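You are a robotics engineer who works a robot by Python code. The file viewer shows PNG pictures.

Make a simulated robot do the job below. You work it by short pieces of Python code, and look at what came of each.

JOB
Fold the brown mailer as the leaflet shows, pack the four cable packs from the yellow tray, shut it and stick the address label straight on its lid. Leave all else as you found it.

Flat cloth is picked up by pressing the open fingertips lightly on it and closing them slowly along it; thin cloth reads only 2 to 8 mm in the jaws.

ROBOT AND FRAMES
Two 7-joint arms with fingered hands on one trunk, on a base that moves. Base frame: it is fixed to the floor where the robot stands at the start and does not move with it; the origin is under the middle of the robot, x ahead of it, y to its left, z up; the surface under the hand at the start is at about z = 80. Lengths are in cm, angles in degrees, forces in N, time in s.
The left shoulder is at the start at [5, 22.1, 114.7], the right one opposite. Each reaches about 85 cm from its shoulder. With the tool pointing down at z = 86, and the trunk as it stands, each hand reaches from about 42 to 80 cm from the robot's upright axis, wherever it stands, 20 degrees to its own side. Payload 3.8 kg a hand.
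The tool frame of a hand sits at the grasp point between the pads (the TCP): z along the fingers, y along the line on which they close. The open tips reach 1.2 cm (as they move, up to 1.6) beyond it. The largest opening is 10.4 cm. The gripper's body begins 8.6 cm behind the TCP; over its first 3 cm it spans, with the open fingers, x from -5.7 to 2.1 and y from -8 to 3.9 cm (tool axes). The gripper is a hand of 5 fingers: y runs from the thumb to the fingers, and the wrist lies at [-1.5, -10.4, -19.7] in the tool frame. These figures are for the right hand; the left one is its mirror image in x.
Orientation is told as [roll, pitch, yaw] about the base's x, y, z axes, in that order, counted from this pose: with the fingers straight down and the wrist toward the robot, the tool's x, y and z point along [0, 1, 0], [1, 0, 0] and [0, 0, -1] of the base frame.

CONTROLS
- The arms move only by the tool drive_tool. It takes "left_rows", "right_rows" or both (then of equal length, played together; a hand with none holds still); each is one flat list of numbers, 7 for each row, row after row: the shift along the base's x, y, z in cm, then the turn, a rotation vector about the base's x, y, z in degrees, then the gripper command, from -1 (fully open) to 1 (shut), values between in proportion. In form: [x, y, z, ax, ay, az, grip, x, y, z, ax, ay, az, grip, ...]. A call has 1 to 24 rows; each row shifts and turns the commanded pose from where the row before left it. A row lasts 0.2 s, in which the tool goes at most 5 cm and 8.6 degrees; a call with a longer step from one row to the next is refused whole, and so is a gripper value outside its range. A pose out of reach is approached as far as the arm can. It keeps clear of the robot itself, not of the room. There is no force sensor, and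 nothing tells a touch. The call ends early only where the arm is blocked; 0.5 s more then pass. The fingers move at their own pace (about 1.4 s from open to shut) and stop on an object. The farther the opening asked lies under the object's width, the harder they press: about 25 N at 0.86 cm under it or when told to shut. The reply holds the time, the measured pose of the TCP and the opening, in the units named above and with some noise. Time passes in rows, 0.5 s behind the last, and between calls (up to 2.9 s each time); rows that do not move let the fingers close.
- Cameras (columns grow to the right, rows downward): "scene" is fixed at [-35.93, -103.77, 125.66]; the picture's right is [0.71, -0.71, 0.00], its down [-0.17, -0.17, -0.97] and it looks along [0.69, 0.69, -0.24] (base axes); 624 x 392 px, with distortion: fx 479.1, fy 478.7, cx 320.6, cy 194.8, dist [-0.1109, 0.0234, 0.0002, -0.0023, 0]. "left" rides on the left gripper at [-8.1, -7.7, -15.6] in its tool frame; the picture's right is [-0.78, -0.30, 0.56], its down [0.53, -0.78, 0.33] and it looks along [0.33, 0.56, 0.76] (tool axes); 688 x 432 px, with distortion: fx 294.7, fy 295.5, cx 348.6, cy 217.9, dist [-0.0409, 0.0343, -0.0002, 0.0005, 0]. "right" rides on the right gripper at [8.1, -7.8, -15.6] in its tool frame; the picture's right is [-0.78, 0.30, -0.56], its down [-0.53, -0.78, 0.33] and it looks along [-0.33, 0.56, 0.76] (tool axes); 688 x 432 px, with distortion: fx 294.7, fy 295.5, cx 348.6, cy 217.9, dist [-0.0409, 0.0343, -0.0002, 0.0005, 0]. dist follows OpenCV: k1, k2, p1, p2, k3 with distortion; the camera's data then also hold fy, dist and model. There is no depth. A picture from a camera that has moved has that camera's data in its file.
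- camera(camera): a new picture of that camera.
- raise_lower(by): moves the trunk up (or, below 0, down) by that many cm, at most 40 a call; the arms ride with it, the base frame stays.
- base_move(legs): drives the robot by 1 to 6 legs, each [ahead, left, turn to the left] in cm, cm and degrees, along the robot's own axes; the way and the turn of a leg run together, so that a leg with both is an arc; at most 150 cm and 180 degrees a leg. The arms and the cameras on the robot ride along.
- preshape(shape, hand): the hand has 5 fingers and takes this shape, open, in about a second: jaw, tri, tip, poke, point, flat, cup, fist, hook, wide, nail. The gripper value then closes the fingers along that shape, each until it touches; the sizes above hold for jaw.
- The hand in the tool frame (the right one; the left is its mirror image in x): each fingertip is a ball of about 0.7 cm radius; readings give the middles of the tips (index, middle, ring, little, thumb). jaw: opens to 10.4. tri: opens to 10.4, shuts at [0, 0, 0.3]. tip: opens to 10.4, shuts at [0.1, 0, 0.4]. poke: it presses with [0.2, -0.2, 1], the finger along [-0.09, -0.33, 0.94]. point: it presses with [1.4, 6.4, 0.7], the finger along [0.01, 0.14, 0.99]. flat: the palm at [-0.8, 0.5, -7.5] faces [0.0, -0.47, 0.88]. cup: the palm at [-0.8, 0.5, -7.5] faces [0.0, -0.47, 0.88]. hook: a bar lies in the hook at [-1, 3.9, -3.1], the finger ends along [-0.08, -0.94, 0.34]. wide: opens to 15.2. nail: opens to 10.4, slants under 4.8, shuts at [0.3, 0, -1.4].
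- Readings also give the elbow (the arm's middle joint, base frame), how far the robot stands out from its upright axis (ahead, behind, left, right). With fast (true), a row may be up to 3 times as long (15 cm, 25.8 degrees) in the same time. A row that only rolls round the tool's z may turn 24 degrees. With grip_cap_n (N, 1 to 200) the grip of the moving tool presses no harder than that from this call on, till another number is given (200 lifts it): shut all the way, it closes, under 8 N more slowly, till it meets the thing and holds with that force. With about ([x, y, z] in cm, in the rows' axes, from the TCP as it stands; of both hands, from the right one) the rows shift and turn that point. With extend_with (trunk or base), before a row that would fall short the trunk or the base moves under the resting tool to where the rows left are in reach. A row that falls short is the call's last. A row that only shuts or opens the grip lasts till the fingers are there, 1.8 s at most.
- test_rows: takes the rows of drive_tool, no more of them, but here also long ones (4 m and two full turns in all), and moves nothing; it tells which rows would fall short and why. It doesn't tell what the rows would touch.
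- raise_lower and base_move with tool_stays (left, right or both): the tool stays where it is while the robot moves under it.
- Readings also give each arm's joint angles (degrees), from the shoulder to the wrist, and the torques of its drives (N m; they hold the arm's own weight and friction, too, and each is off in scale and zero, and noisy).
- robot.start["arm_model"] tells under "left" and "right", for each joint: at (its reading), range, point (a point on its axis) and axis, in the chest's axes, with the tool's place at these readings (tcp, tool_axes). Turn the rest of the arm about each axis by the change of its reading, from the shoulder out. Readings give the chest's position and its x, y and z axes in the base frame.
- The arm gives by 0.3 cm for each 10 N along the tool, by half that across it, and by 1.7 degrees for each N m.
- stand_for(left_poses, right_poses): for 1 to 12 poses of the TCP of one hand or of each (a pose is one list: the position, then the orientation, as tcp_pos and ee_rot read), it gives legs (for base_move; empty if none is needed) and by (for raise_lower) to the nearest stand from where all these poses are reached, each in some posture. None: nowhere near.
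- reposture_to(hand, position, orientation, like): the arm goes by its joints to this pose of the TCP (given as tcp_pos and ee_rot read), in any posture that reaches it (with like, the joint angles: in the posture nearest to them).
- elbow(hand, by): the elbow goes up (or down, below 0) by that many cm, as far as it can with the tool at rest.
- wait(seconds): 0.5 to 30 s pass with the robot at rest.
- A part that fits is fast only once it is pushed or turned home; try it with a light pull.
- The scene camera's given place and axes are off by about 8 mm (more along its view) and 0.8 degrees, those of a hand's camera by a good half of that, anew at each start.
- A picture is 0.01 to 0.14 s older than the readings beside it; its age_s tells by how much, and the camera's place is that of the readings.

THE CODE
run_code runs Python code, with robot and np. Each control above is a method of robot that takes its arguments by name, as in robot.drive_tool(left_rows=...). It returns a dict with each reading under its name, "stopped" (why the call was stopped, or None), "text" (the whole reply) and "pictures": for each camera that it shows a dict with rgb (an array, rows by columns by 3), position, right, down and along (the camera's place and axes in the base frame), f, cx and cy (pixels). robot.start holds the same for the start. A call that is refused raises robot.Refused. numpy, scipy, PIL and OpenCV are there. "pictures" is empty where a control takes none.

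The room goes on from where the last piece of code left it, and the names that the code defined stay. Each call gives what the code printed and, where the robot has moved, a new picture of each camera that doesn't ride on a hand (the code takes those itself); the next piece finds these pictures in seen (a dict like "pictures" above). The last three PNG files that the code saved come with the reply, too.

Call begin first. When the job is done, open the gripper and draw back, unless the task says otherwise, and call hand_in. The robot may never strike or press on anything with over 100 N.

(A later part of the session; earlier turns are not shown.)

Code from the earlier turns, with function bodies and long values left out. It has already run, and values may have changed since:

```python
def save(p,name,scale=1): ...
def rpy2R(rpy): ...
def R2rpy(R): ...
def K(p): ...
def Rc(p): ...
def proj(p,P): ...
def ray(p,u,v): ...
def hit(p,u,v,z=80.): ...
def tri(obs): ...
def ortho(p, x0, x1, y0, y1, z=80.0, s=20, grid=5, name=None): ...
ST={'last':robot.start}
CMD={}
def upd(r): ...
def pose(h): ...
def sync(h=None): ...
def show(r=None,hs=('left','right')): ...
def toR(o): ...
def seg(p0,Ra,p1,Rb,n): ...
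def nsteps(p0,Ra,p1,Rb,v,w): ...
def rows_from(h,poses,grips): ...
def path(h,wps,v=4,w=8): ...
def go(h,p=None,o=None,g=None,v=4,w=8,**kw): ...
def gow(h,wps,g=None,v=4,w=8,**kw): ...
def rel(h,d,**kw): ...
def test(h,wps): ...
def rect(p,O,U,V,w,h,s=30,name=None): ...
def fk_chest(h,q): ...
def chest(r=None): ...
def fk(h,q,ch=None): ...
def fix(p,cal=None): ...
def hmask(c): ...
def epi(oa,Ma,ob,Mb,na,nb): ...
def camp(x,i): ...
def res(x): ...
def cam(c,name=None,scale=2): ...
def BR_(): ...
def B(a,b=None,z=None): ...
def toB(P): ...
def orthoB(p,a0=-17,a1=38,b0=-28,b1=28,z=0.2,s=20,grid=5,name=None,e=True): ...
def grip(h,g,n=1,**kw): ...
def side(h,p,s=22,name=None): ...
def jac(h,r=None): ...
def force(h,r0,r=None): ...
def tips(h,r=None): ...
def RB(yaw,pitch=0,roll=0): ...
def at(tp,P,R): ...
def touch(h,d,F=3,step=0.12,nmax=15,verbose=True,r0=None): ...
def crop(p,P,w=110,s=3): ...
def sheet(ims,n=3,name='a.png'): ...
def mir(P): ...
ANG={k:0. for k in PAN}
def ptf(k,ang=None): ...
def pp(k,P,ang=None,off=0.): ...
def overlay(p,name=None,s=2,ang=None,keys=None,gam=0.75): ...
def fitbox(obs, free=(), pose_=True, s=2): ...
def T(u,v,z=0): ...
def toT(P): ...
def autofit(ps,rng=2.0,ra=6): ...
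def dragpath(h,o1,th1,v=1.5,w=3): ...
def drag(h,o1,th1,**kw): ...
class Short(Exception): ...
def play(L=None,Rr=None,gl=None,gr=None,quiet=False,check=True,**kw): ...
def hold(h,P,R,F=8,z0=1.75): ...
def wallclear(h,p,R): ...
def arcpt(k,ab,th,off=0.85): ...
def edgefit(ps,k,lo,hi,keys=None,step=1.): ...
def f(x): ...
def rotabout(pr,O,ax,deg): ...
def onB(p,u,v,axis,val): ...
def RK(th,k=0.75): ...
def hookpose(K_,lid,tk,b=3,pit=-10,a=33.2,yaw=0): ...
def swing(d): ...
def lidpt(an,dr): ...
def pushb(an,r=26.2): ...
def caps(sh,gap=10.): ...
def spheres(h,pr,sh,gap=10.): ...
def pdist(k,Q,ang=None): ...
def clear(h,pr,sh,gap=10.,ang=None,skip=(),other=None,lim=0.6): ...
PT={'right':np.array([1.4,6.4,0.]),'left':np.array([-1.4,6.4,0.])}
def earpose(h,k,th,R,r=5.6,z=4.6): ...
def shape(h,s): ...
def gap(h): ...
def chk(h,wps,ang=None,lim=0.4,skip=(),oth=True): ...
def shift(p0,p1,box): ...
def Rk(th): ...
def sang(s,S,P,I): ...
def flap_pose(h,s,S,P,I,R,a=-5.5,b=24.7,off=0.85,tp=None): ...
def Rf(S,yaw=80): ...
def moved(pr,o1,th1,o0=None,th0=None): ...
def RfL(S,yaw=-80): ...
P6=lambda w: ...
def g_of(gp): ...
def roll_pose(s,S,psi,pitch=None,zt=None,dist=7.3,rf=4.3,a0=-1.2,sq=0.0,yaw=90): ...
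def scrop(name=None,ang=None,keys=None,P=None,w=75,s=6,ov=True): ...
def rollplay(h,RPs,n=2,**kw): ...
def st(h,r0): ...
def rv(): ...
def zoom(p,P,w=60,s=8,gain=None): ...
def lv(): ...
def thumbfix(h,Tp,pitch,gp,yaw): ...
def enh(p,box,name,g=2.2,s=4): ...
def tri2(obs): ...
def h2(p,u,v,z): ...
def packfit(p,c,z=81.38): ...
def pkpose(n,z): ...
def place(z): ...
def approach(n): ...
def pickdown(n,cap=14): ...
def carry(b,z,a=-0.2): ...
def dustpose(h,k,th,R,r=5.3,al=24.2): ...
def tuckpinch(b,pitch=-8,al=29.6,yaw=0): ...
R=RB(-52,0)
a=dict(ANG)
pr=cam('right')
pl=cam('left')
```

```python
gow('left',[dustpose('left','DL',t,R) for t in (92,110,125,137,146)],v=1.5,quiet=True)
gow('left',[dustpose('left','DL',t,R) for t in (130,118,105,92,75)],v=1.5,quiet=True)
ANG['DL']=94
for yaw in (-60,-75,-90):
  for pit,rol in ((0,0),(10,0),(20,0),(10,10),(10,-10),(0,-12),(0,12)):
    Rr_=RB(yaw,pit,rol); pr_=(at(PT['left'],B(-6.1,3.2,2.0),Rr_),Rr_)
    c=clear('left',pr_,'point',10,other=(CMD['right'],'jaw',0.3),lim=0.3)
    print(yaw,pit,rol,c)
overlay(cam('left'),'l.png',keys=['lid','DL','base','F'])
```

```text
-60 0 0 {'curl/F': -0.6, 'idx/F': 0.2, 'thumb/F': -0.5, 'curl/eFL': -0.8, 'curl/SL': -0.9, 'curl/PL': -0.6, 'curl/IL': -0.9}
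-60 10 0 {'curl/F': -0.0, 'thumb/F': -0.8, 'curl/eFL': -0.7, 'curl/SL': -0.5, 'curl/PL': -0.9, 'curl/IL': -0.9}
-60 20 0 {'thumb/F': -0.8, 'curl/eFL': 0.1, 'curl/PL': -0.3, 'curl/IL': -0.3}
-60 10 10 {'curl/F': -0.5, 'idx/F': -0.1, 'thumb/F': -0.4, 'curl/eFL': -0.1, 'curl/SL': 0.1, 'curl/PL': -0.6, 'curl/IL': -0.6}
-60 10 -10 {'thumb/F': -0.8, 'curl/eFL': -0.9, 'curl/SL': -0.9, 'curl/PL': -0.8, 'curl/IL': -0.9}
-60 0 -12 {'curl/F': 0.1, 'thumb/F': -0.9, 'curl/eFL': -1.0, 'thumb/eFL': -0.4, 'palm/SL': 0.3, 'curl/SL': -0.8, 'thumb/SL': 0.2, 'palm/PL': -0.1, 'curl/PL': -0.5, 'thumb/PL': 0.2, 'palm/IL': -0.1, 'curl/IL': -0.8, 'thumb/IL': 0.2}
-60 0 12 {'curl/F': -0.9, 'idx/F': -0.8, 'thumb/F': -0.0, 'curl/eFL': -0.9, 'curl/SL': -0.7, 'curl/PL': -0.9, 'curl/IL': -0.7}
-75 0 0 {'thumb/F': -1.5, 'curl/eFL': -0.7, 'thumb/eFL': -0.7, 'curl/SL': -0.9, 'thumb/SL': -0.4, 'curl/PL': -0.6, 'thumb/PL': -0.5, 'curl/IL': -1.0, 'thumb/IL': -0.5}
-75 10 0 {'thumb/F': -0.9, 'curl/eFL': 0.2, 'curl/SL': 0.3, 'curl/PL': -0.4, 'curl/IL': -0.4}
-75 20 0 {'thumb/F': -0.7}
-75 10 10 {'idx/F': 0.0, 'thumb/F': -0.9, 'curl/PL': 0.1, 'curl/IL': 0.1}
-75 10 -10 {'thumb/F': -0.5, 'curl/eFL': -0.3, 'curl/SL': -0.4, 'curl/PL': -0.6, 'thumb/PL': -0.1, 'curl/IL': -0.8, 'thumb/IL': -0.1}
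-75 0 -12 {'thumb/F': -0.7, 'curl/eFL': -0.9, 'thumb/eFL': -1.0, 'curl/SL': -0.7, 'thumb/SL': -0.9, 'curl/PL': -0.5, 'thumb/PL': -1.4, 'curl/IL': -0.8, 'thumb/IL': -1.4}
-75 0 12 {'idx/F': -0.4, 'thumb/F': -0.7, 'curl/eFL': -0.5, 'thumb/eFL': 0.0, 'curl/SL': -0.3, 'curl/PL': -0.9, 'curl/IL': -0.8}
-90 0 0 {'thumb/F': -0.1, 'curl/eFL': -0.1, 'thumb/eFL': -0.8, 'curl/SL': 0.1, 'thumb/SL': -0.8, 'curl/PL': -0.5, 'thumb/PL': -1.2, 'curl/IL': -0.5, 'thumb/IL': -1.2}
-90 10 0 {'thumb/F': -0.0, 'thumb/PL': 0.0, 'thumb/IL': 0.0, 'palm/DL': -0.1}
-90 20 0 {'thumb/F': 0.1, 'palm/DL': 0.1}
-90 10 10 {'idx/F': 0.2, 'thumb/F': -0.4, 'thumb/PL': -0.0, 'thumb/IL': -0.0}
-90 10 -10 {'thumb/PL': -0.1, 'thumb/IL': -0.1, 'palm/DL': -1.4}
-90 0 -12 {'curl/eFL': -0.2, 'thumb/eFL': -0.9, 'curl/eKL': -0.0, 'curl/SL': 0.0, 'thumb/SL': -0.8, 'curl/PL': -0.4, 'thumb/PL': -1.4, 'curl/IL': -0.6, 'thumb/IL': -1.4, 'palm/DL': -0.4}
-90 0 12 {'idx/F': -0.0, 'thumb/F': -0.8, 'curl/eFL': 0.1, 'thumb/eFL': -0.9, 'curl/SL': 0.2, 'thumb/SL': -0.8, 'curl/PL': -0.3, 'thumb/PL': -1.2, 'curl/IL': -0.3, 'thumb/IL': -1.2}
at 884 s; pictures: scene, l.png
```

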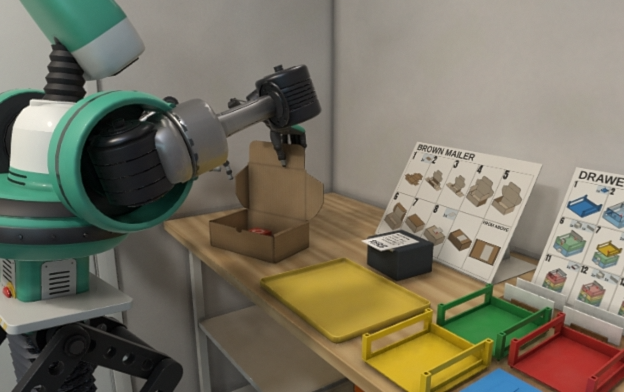

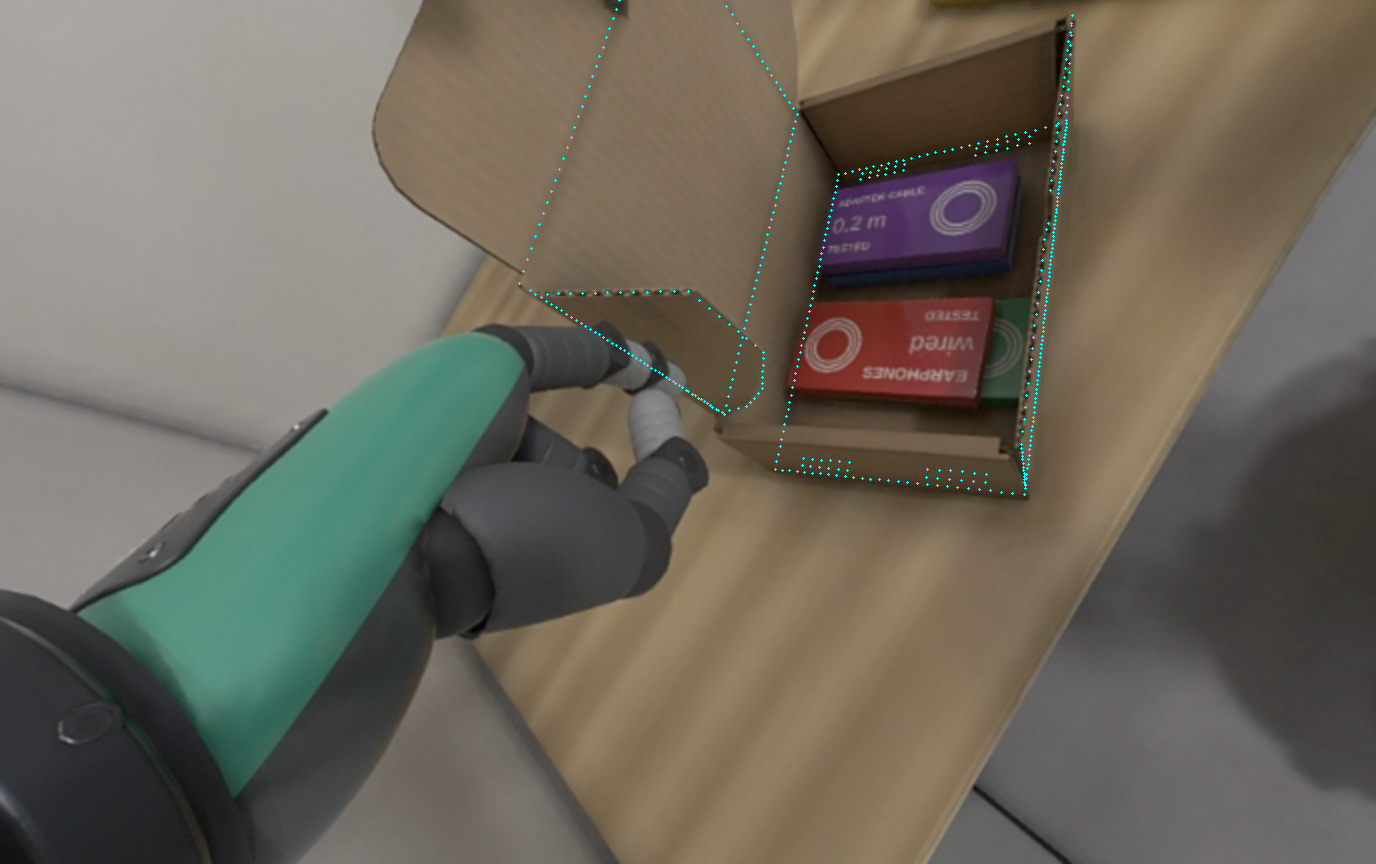

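```python
import inspect
ps=cam('scene','s.png'); pl=cam('left','l.png'); pr=cam('right','r.png')
show()
```

```text
t 884.4 stopped None
  left [34.08, 14.19, 97.33] [0.2, 0.4, -40.4] gap 0.03 err [-0.03  0.08 -0.09] q [49.3, 51.7, -17.9, 97.8, 77.1, -86.4, -21.9] elb [-1.57, 26.88, 101.95]
  right [46.39, -5.36, 102.73] [0.1, -8.3, 20.9] gap 0.0 err [ 0.02 -0.24  0.57] q [114.9, 9.2, -102.7, 71.7, 72.1, -56.1, 56.9] elb [18.62, -39.99, 122.01]
at 884 s; pictures: s.png, l.png, r.png
```

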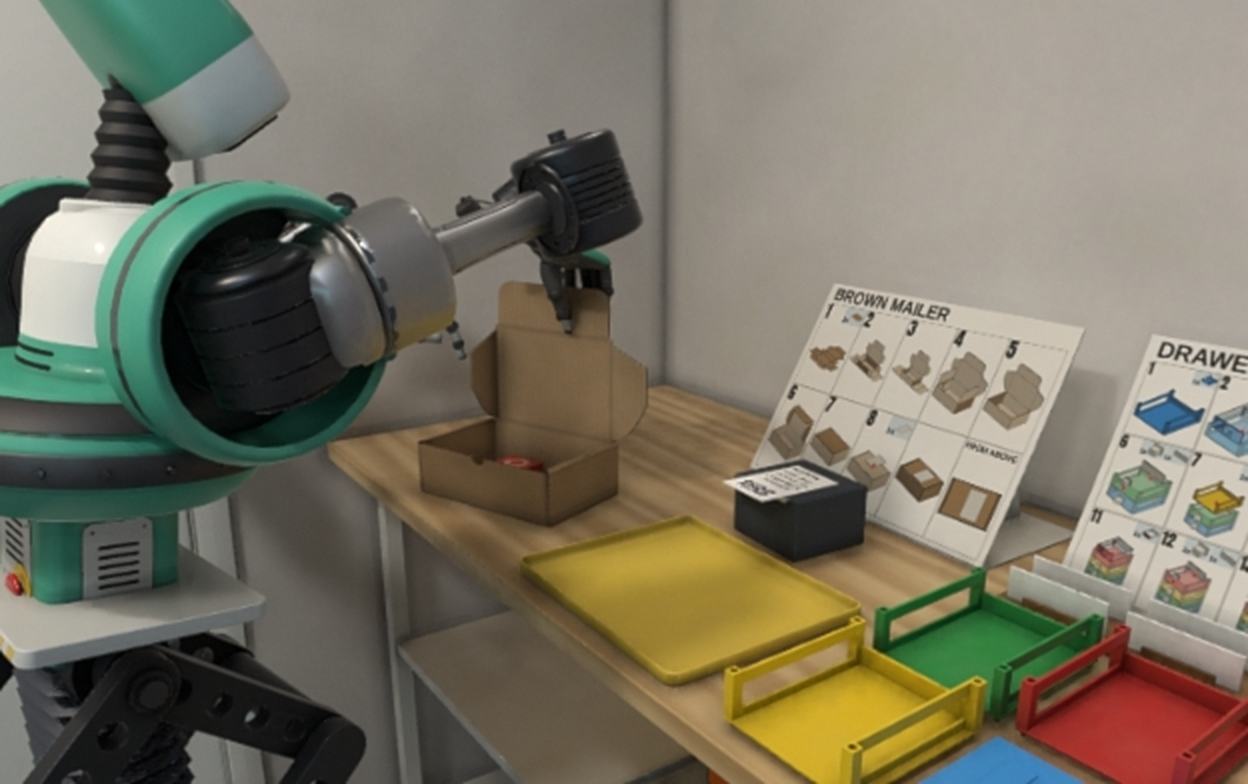

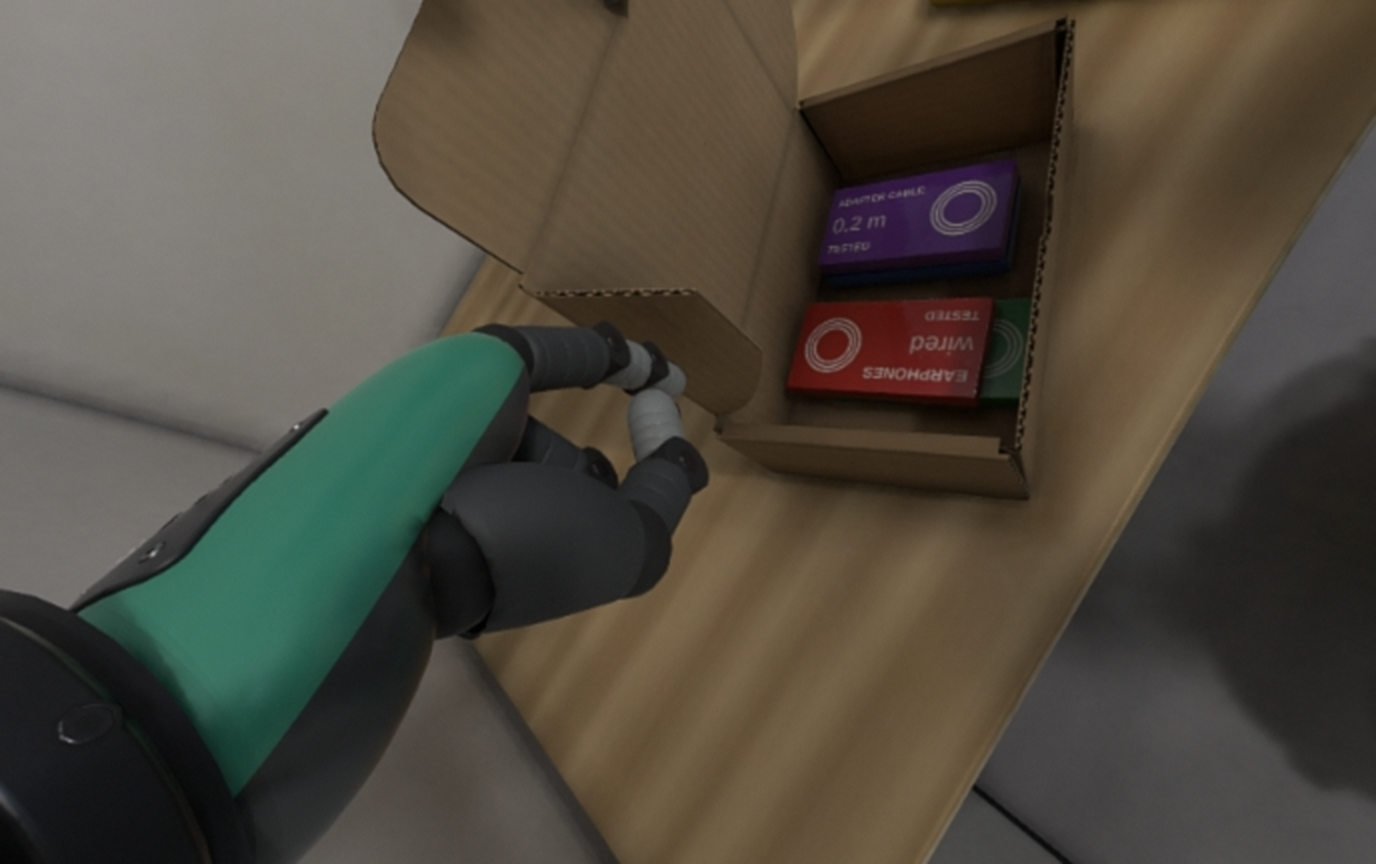

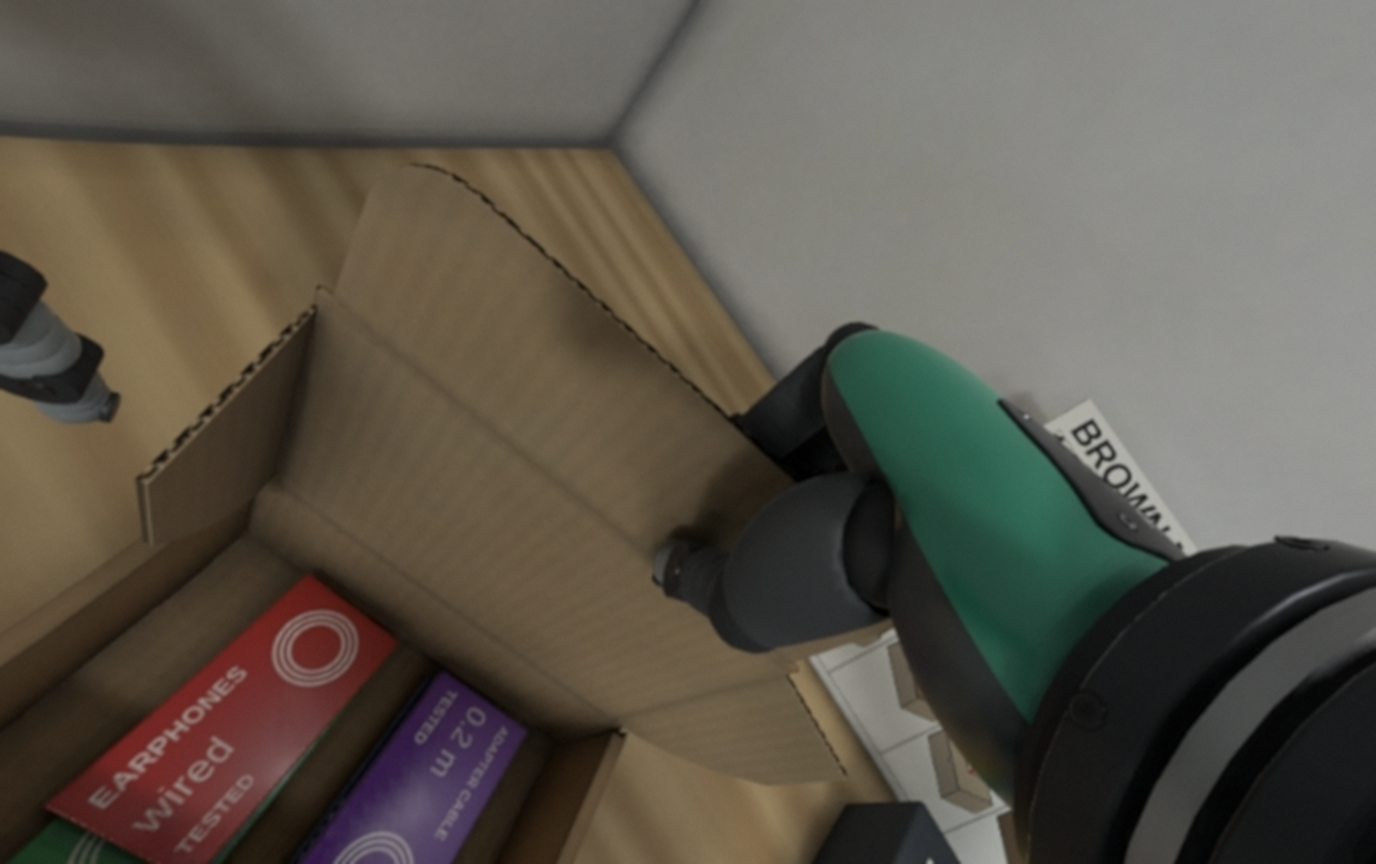

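```python
rel('right',[0,0,0.55],quiet=True)
grip('right',g_of(4.0))
rel('right',[0,0,9.5])
print(toB(CMD['right'][0]), toB(CMD['left'][0]))
pl=cam('left'); overlay(pl,'l.png',keys=['base','F','K','lid','tuck','DL','DR','SL','SR'])
pr=cam('right'); overlay(pr,'r.png',keys=['base','F','K','lid','tuck','DL','DR','SL','SR'])
```

```text
grip right 0.21951219512195108 gap 3.93 [[0.62, 2.74, 0.36], [-1.14, 2.69, 0.3], [-2.86, 2.88, 0.07], [-4.22, 2.82, -1.25], [-0.02, -2.91, 0.28]]
t 888.2 stopped None
  right [46.41, -5.42, 111.97] [-0.1, -8.1, 20.7] gap 4.02 err [ 0.04 -0.3  -0.24] q [120.7, 6.9, -97.0, 64.1, 80.2, -63.1, 47.4] elb [16.86, -38.78, 125.61]
[ 7.73861159 -3.0415028  32.20800312] [-0.28906356 18.29797278 17.42491687]
at 888 s; pictures: scene, l.png, r.png
```

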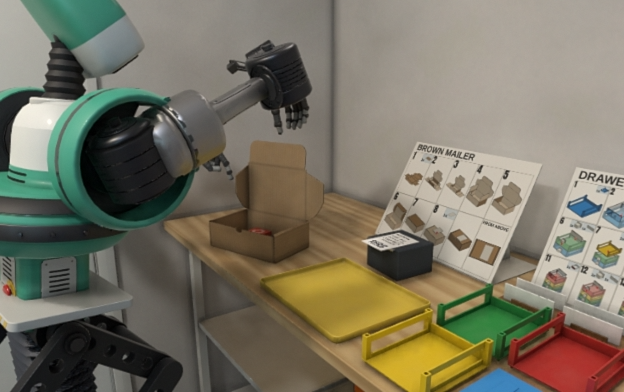

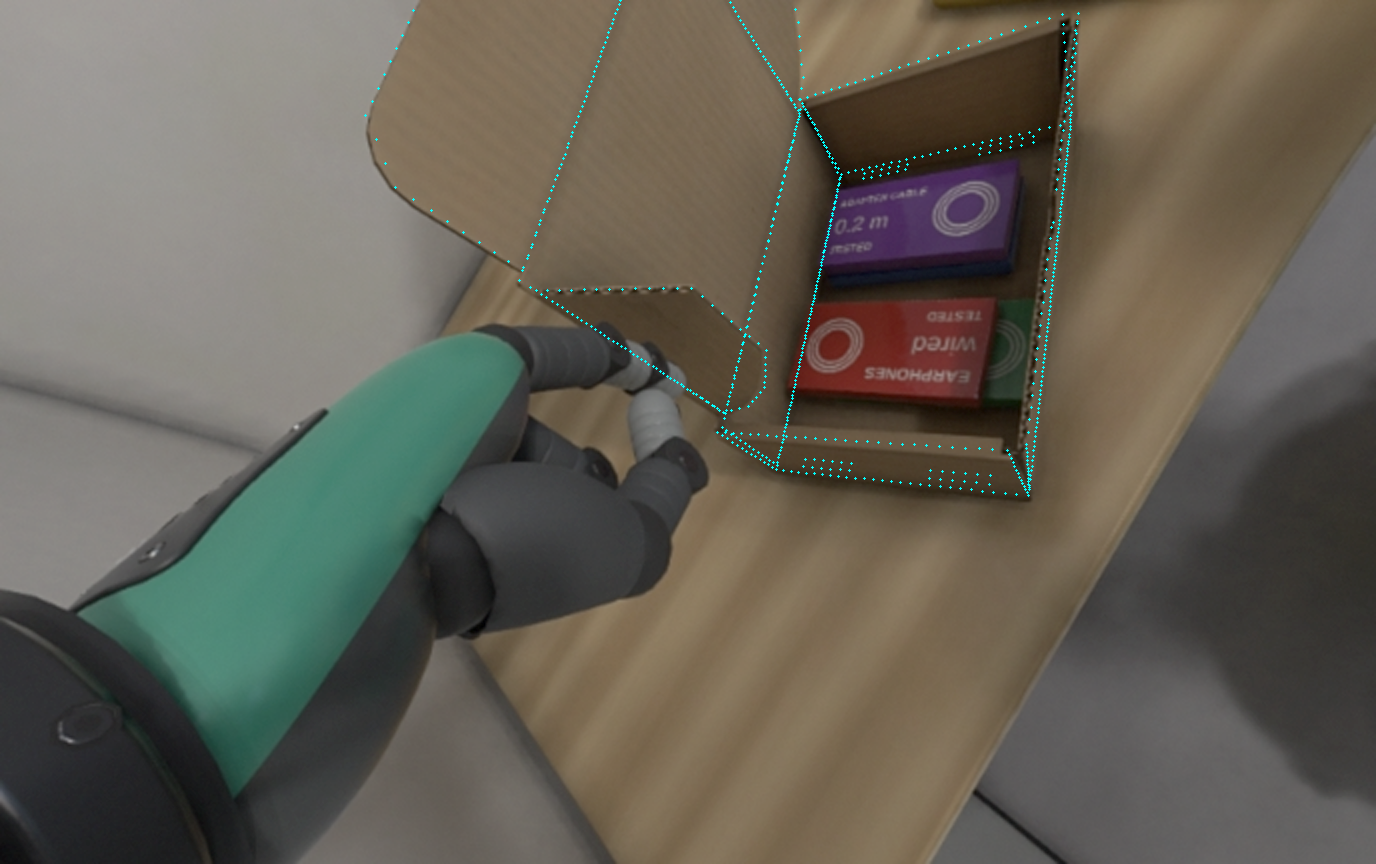

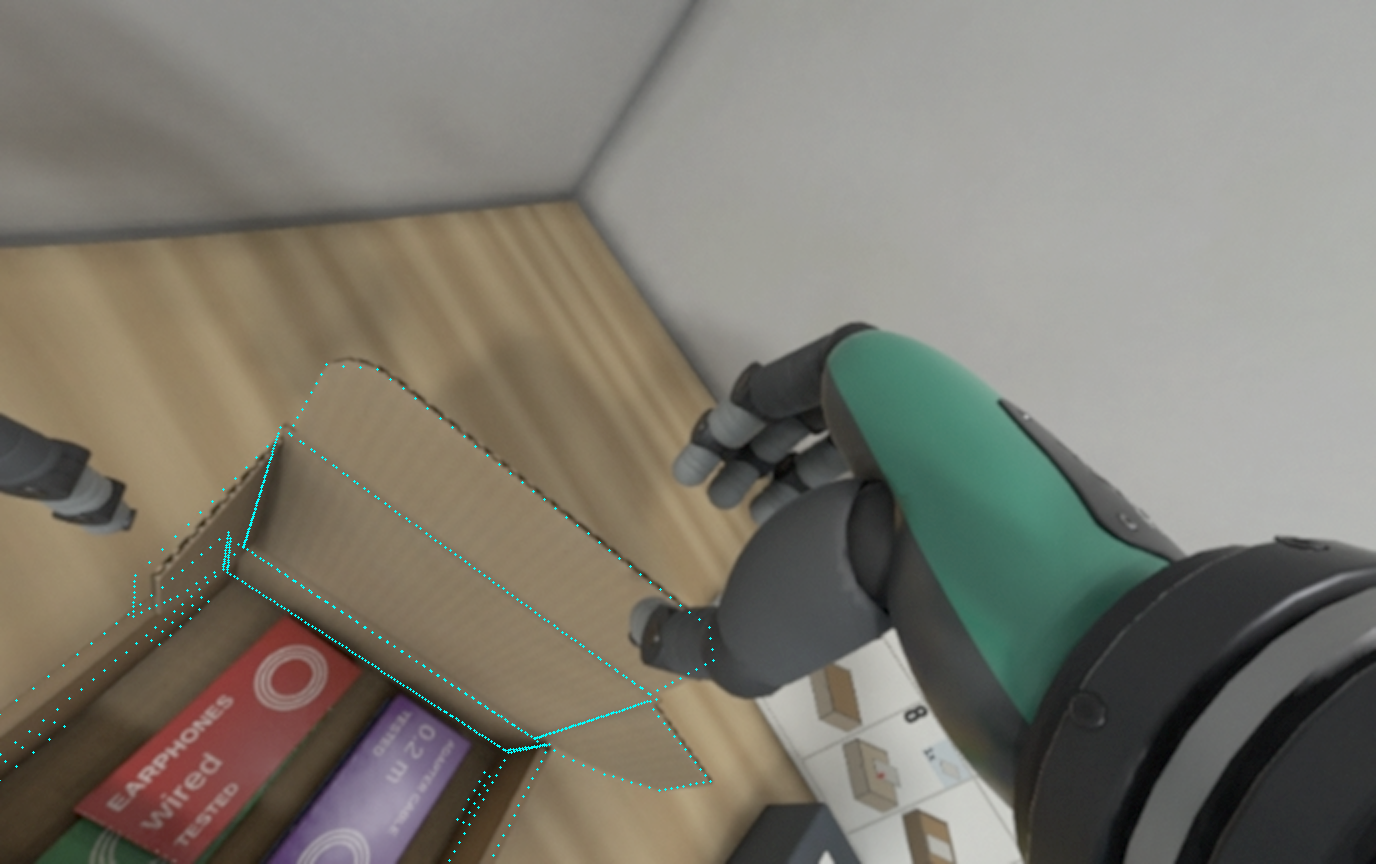

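```python
for n,(u,v,z) in dict(red_bl=(790,393,2.35),red_br=(810,303,2.35),red_fr=(995,298,2.35),red_fl=(978,398,2.35),gr_fl=(1021,399,1.3),gr_fr=(1032,299,1.3),gr_l2=(984,399,1.3),gr_r2=(999,299,1.3),pu_fl=(1008,257,2.35),pu_fr=(1017,160,2.35),pu_bl=(820,265,2.35),pu_br=(836,189,2.35),bl_fl=(1012,268,1.3),bl_bl=(826,281,1.3)).items():
    print(n,toB(h2(pl,u,v,80+z)).round(2))
R=RB(90)
wps=[(B(0,-2,33),RB(20,-4)),(B(-3,0,30),RB(60)),(B(-3,3.8,24),R),(B(-3,3.8,10),R),(B(-3,3.8,1.55),R)]
print(test('right',wps))
Lp=(CMD['left'][0]+BR_()@np.array([-3,4,1.]),CMD['left'][1])
print(clear('left',Lp,'point',0))
for w in wps: print(clear('right',w,'jaw',7.2,other=(Lp,'point',0),lim=1.0))
```

```text
red_bl [6.06 6.95 2.35]
red_br [6.05 0.73 2.35]
red_fr [-4.87  1.37  2.35]
red_fl [-4.71  7.07  2.35]
gr_fl [-6.5   6.66  1.3 ]
gr_fr [-6.45  0.97  1.3 ]
gr_l2 [-4.77  6.69  1.3 ]
gr_r2 [-4.85  0.82  1.3 ]
pu_fl [-5.24 -1.08  2.35]
pu_fr [-5.04 -7.39  2.35]
pu_bl [ 5.93 -2.05  2.35]
pu_br [ 5.98 -7.97  2.35]
bl_fl [-5.3  -1.06  1.3 ]
bl_bl [ 5.84 -1.49  1.3 ]
every row is in reach
right fingertips at the last pose, as now bent (base frame): [[33.4, 1.6, 81.0], [35.1, 1.9, 81.0], [36.7, 2.4, 81.3], [38.0, 2.9, 82.6], [35.1, -3.8, 81.1]]
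{}
{}
{}
{}
{'fing/DL': -0.6}
{'idx/base': 0.1, 'thumb/base': 0.2, 'fing/base': 0.1, 'idx/eFL': 0.7, 'fing/eFL': 0.7, 'fing/eKL': 0.5, 'idx/SL': 0.9, 'fing/SL': 0.9, 'fing/PL': 0.8, 'idx/IL': 0.3, 'fing/IL': 0.3, 'TABLE/idx': 0.4}
at 888 s; pictures: scene
```

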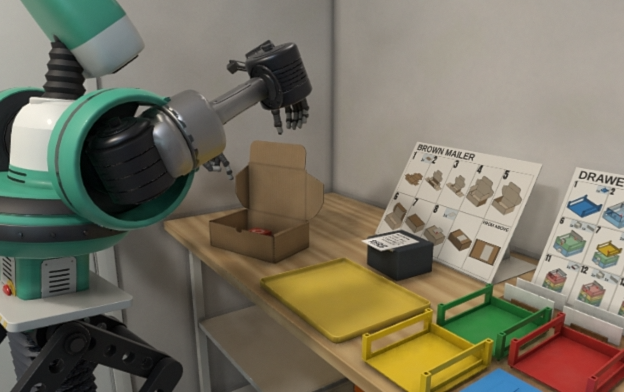

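```python
go('left',*Lp,quiet=True)
grip('right',g_of(6.5))
R=RB(90)
wps=[(B(0,-2,33),RB(20,-4)),(B(-3.6,0,30),RB(60)),(B(-3.6,2.0,22),R),(B(-3.6,2.3,9),R)]
chk('right',wps,lim=1.0)
gow('right',wps)
for w in [(B(-3.6,3.0,6),R),(B(-3.6,3.95,4),R),(B(-3.6,3.95,1.5),R)]: print(clear('right',w,'jaw',6.5,lim=0.8))
pl=cam('left'); overlay(pl,'l.png',keys=['base','F','K','DL','SL','SR'])
pr=cam('right'); overlay(pr,'r.png',keys=['base','F','K','DL','SL','SR'])
```

```text
grip right -0.26 gap 6.55 [[0.61, 3.97, 0.39], [-1.09, 4.03, 0.36], [-2.89, 3.95, 0.1], [-4.25, 4.25, -1.17], [-0.03, -3.99, 0.31]]
  clear right {}
t 894.9 stopped None
  right [34.27, -2.39, 88.86] [0.2, -0.2, 102.0] gap 6.59 err [ 0.1  -0.16 -0.14] q [88.8, 8.1, -84.9, 63.4, 107.1, -62.6, -48.9] elb [18.81, -39.05, 109.47]
{}
{'idx/eFL': 0.8, 'idx/PL': 0.3, 'fing/PL': 0.3, 'idx/IL': 0.3, 'fing/IL': 0.3}
{'idx/base': 0.0, 'thumb/base': 0.1, 'fing/base': 0.0, 'idx/eFL': 0.7, 'fing/eFL': 0.7, 'fing/eKL': 0.6, 'idx/IL': 0.3, 'fing/IL': 0.3, 'TABLE/idx': 0.3}
at 895 s; pictures: scene, l.png, r.png
```

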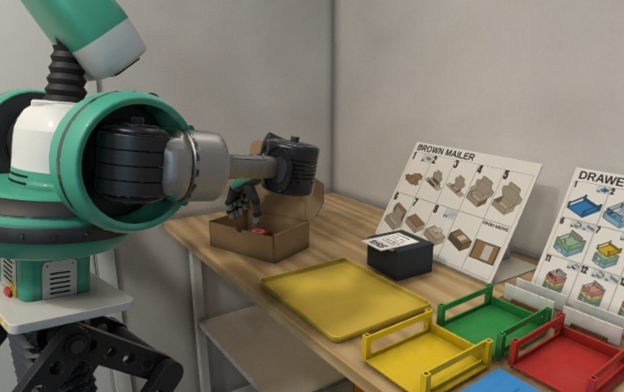

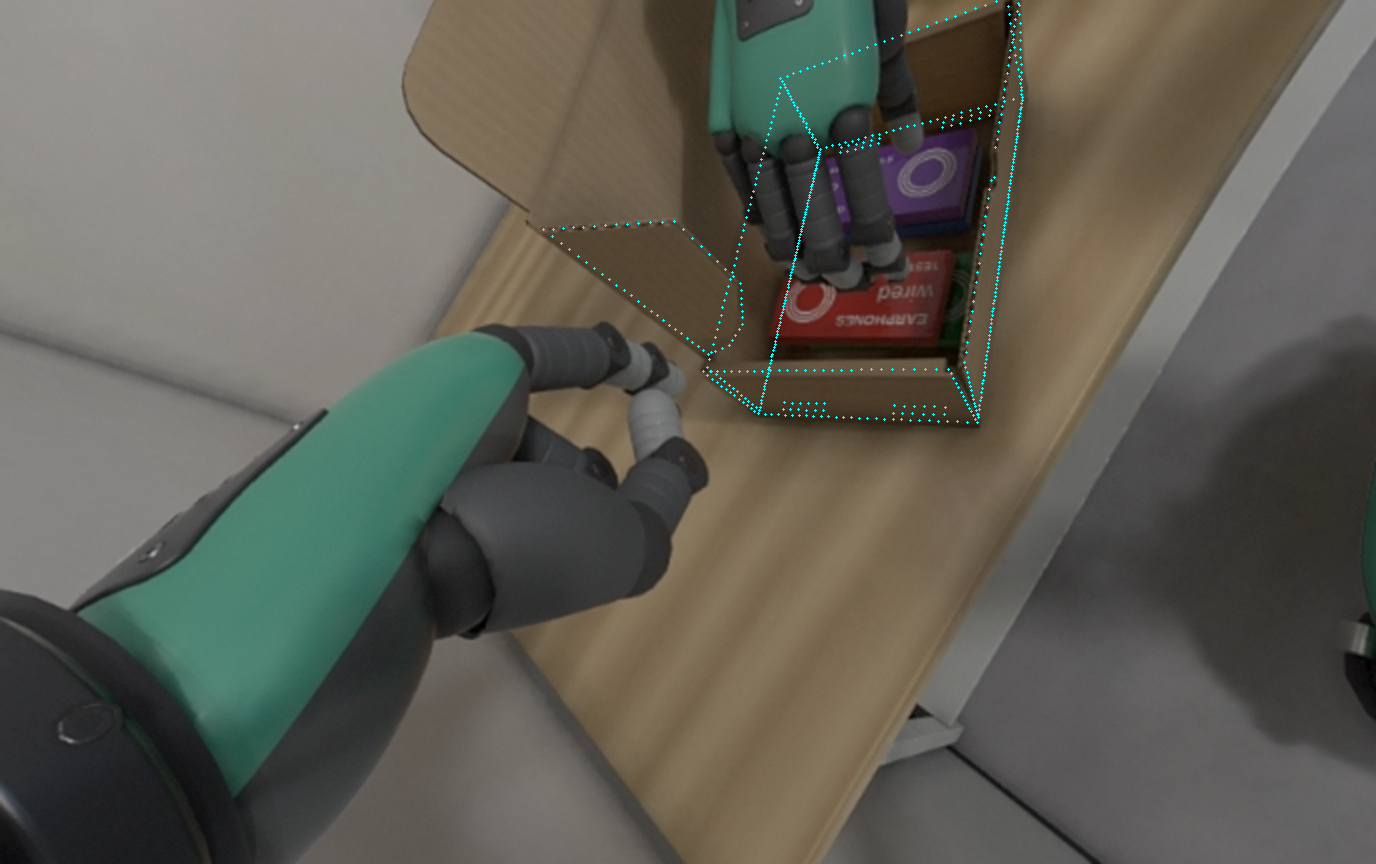

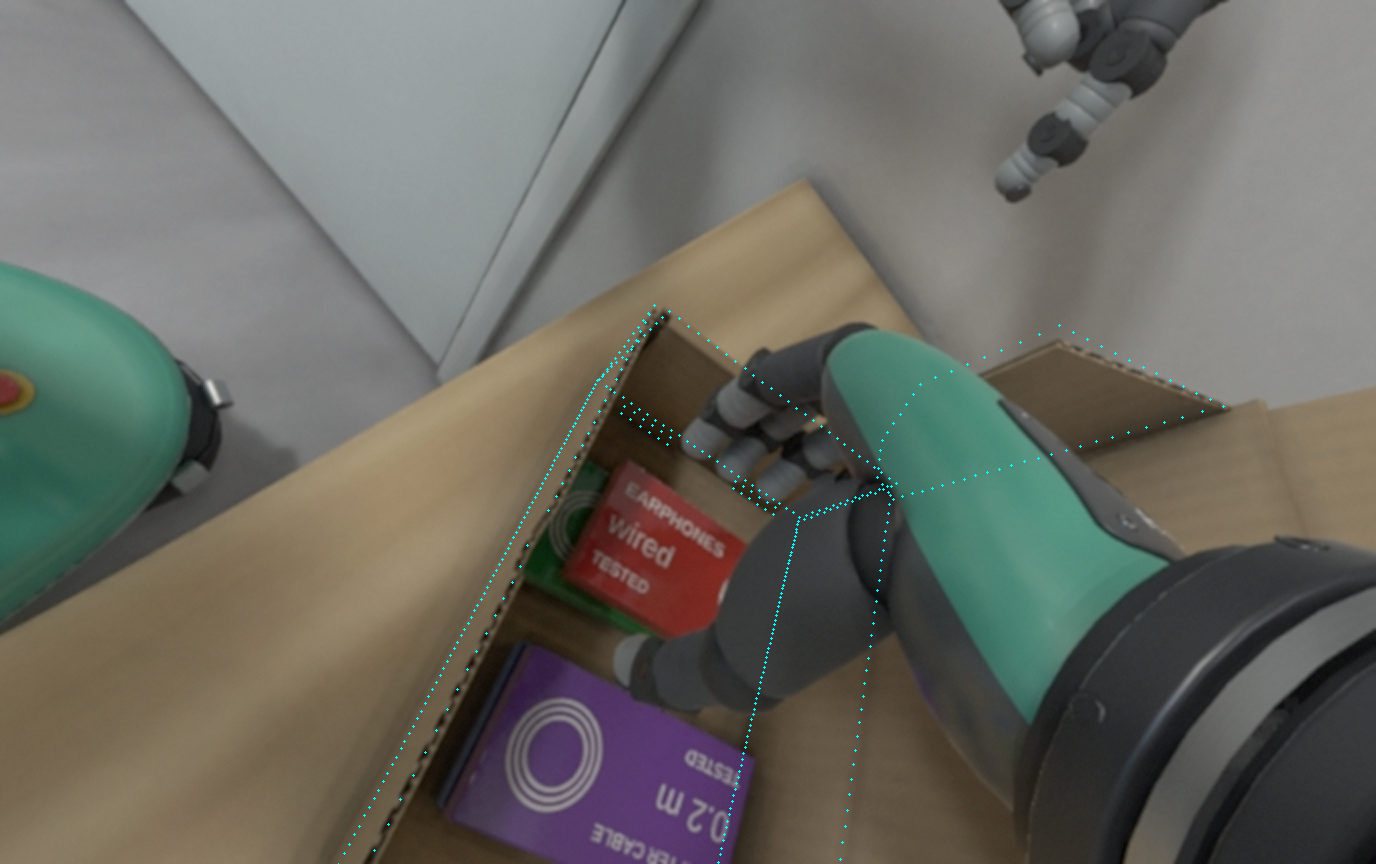

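```python
for n,(u,v,z) in dict(red_fl=(628,462,2.35),red_fr=(568,573,2.35),red_l2=(745,542,2.35),red_r2=(668,636,2.35),gr_l=(606,470,1.3),gr_r=(527,578,1.3),gr_r2=(640,631,1.3),pu_fl=(535,646,2.35),pu_fr=(448,815,2.35),pu_l2=(755,762,2.35),bl_fl=(522,645,1.3),Ftop=(540,530,7.2),Ftop2=(440,745,7.2),FL=(668,312,7.2)).items():
    print(n,toB(h2(pr,u,v,80+z)).round(2))
r0=ST['last']
gow('right',[(B(-3.6,3.2,6),R),(B(-3.6,3.9,3.9),R)],v=2)
st('right',r0)
pl=cam('left','l.png'); pr=cam('right','r.png')
```

```text
red_fl [-4.54  6.92  2.35]
red_fr [-4.93  1.11  2.35]
red_l2 [2.64 6.65 2.35]
red_r2 [0.24 0.76 2.35]
gr_l [-5.03  6.54  1.3 ]
gr_r [-6.09  0.48  1.3 ]
gr_r2 [-0.59  0.71  1.3 ]
pu_fl [-4.91 -1.91  2.35]
pu_fr [-5.2  -7.59  2.35]
pu_l2 [ 6.21 -2.32  2.35]
bl_fl [-5.1  -1.88  1.3 ]
Ftop [-7.75  0.3   7.2 ]
Ftop2 [-7.53 -6.    7.2 ]
FL [-7.14 11.26  7.2 ]
t 896.1 stopped None
  right [33.84, -0.81, 83.69] [0.2, -0.1, 102.0] gap 6.59 err [ 0.   -0.15 -0.21] q [84.9, 4.2, -87.5, 57.9, 106.6, -58.7, -52.4] elb [18.24, -37.25, 107.33]
gap 6.59 idx [-4.25  7.73  3.31] mid [-2.55  7.79  3.33] th [-3.59 -0.23  3.37] F [ 0.1 -1.3  1.4]
at 896 s; pictures: scene, l.png, r.png
```

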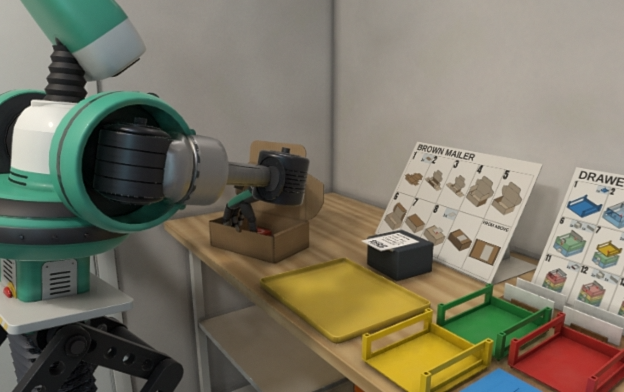

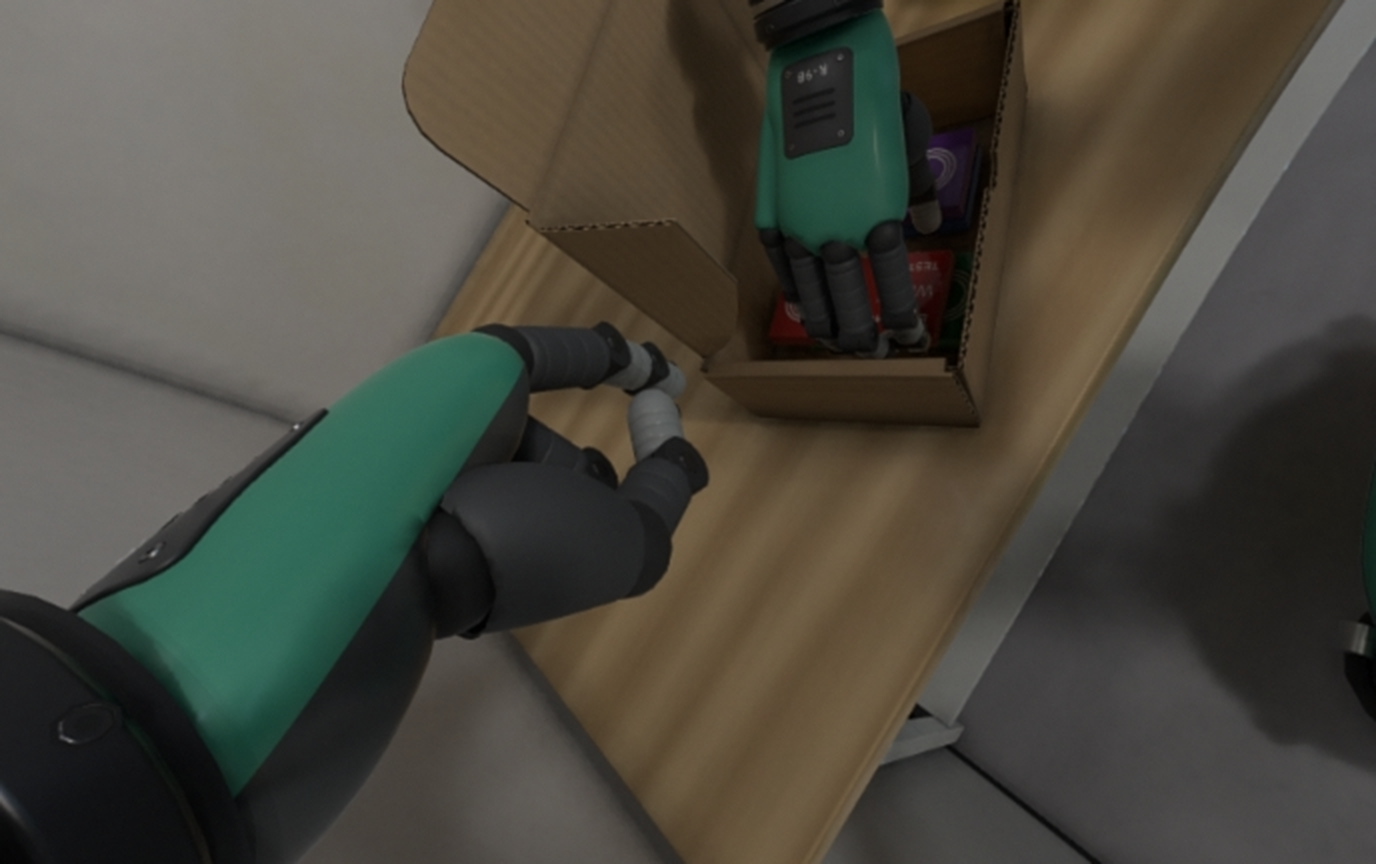

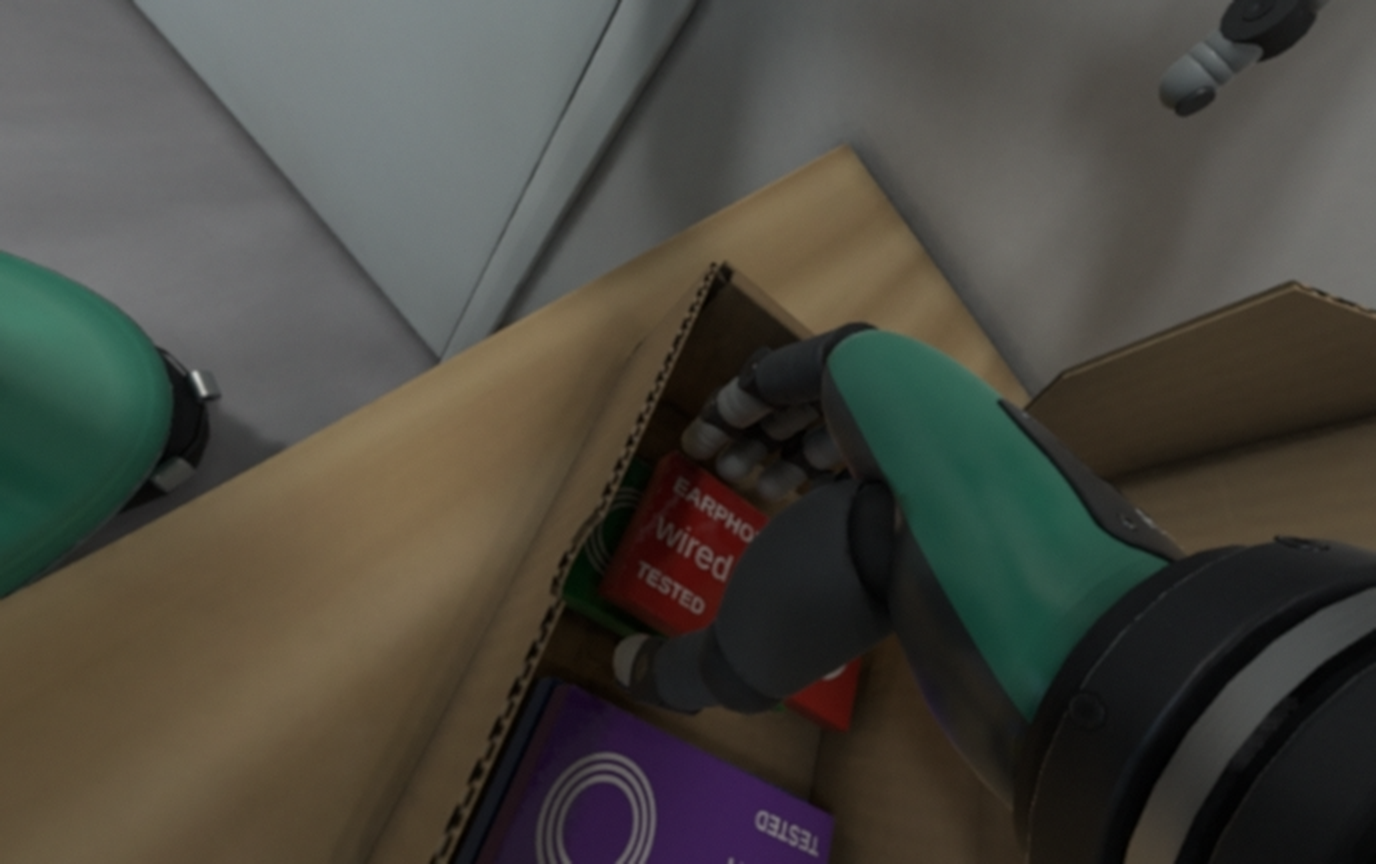

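```python
grip('right',g_of(6.95))
r0=ST['last']
for z in (3.0,2.3,1.7):
    go('right',B(-3.6,3.9,z),R,v=1,quiet=True); st('right',r0)
grip('right',g_of(4.6),grip_cap_n=10); st('right',r0)
pl=cam('left','l.png'); pr=cam('right','r.png')
```

```text
grip right -0.3500000000000001 gap 6.95 [[0.64, 4.23, 0.4], [-1.1, 4.28, 0.36], [-2.81, 4.3, 0.08], [-4.22, 4.2, -1.16], [-0.02, -4.33, 0.37]]
gap 6.96 idx [-4.3   7.94  2.31] mid [-2.56  7.99  2.34] th [-3.62 -0.62  2.32] F [-0.3 -0.6  0.9]
gap 7.0 idx [-4.18  7.78  1.7 ] mid [-2.44  7.83  1.73] th [-3.52 -0.78  1.71] F [-0.2 -1.1  1.3]
gap 7.0 idx [-4.33  7.87  1.26] mid [-2.59  7.92  1.29] th [-3.66 -0.69  1.27] F [-0.3 -1.4  1.8]
grip right 0.10909090909090914 gap 5.26 [[0.58, 3.38, 0.37], [-1.1, 3.42, 0.33], [-2.71, 3.38, 0.05], [-4.28, 3.13, -1.19], [-0.01, -3.41, 0.25]]
gap 5.26 idx [-4.27  7.04  1.29] mid [-2.59  7.08  1.32] th [-3.67  0.25  1.39] F [ 0.2 -0.6  0.8]
at 900 s; pictures: scene, l.png, r.png
```

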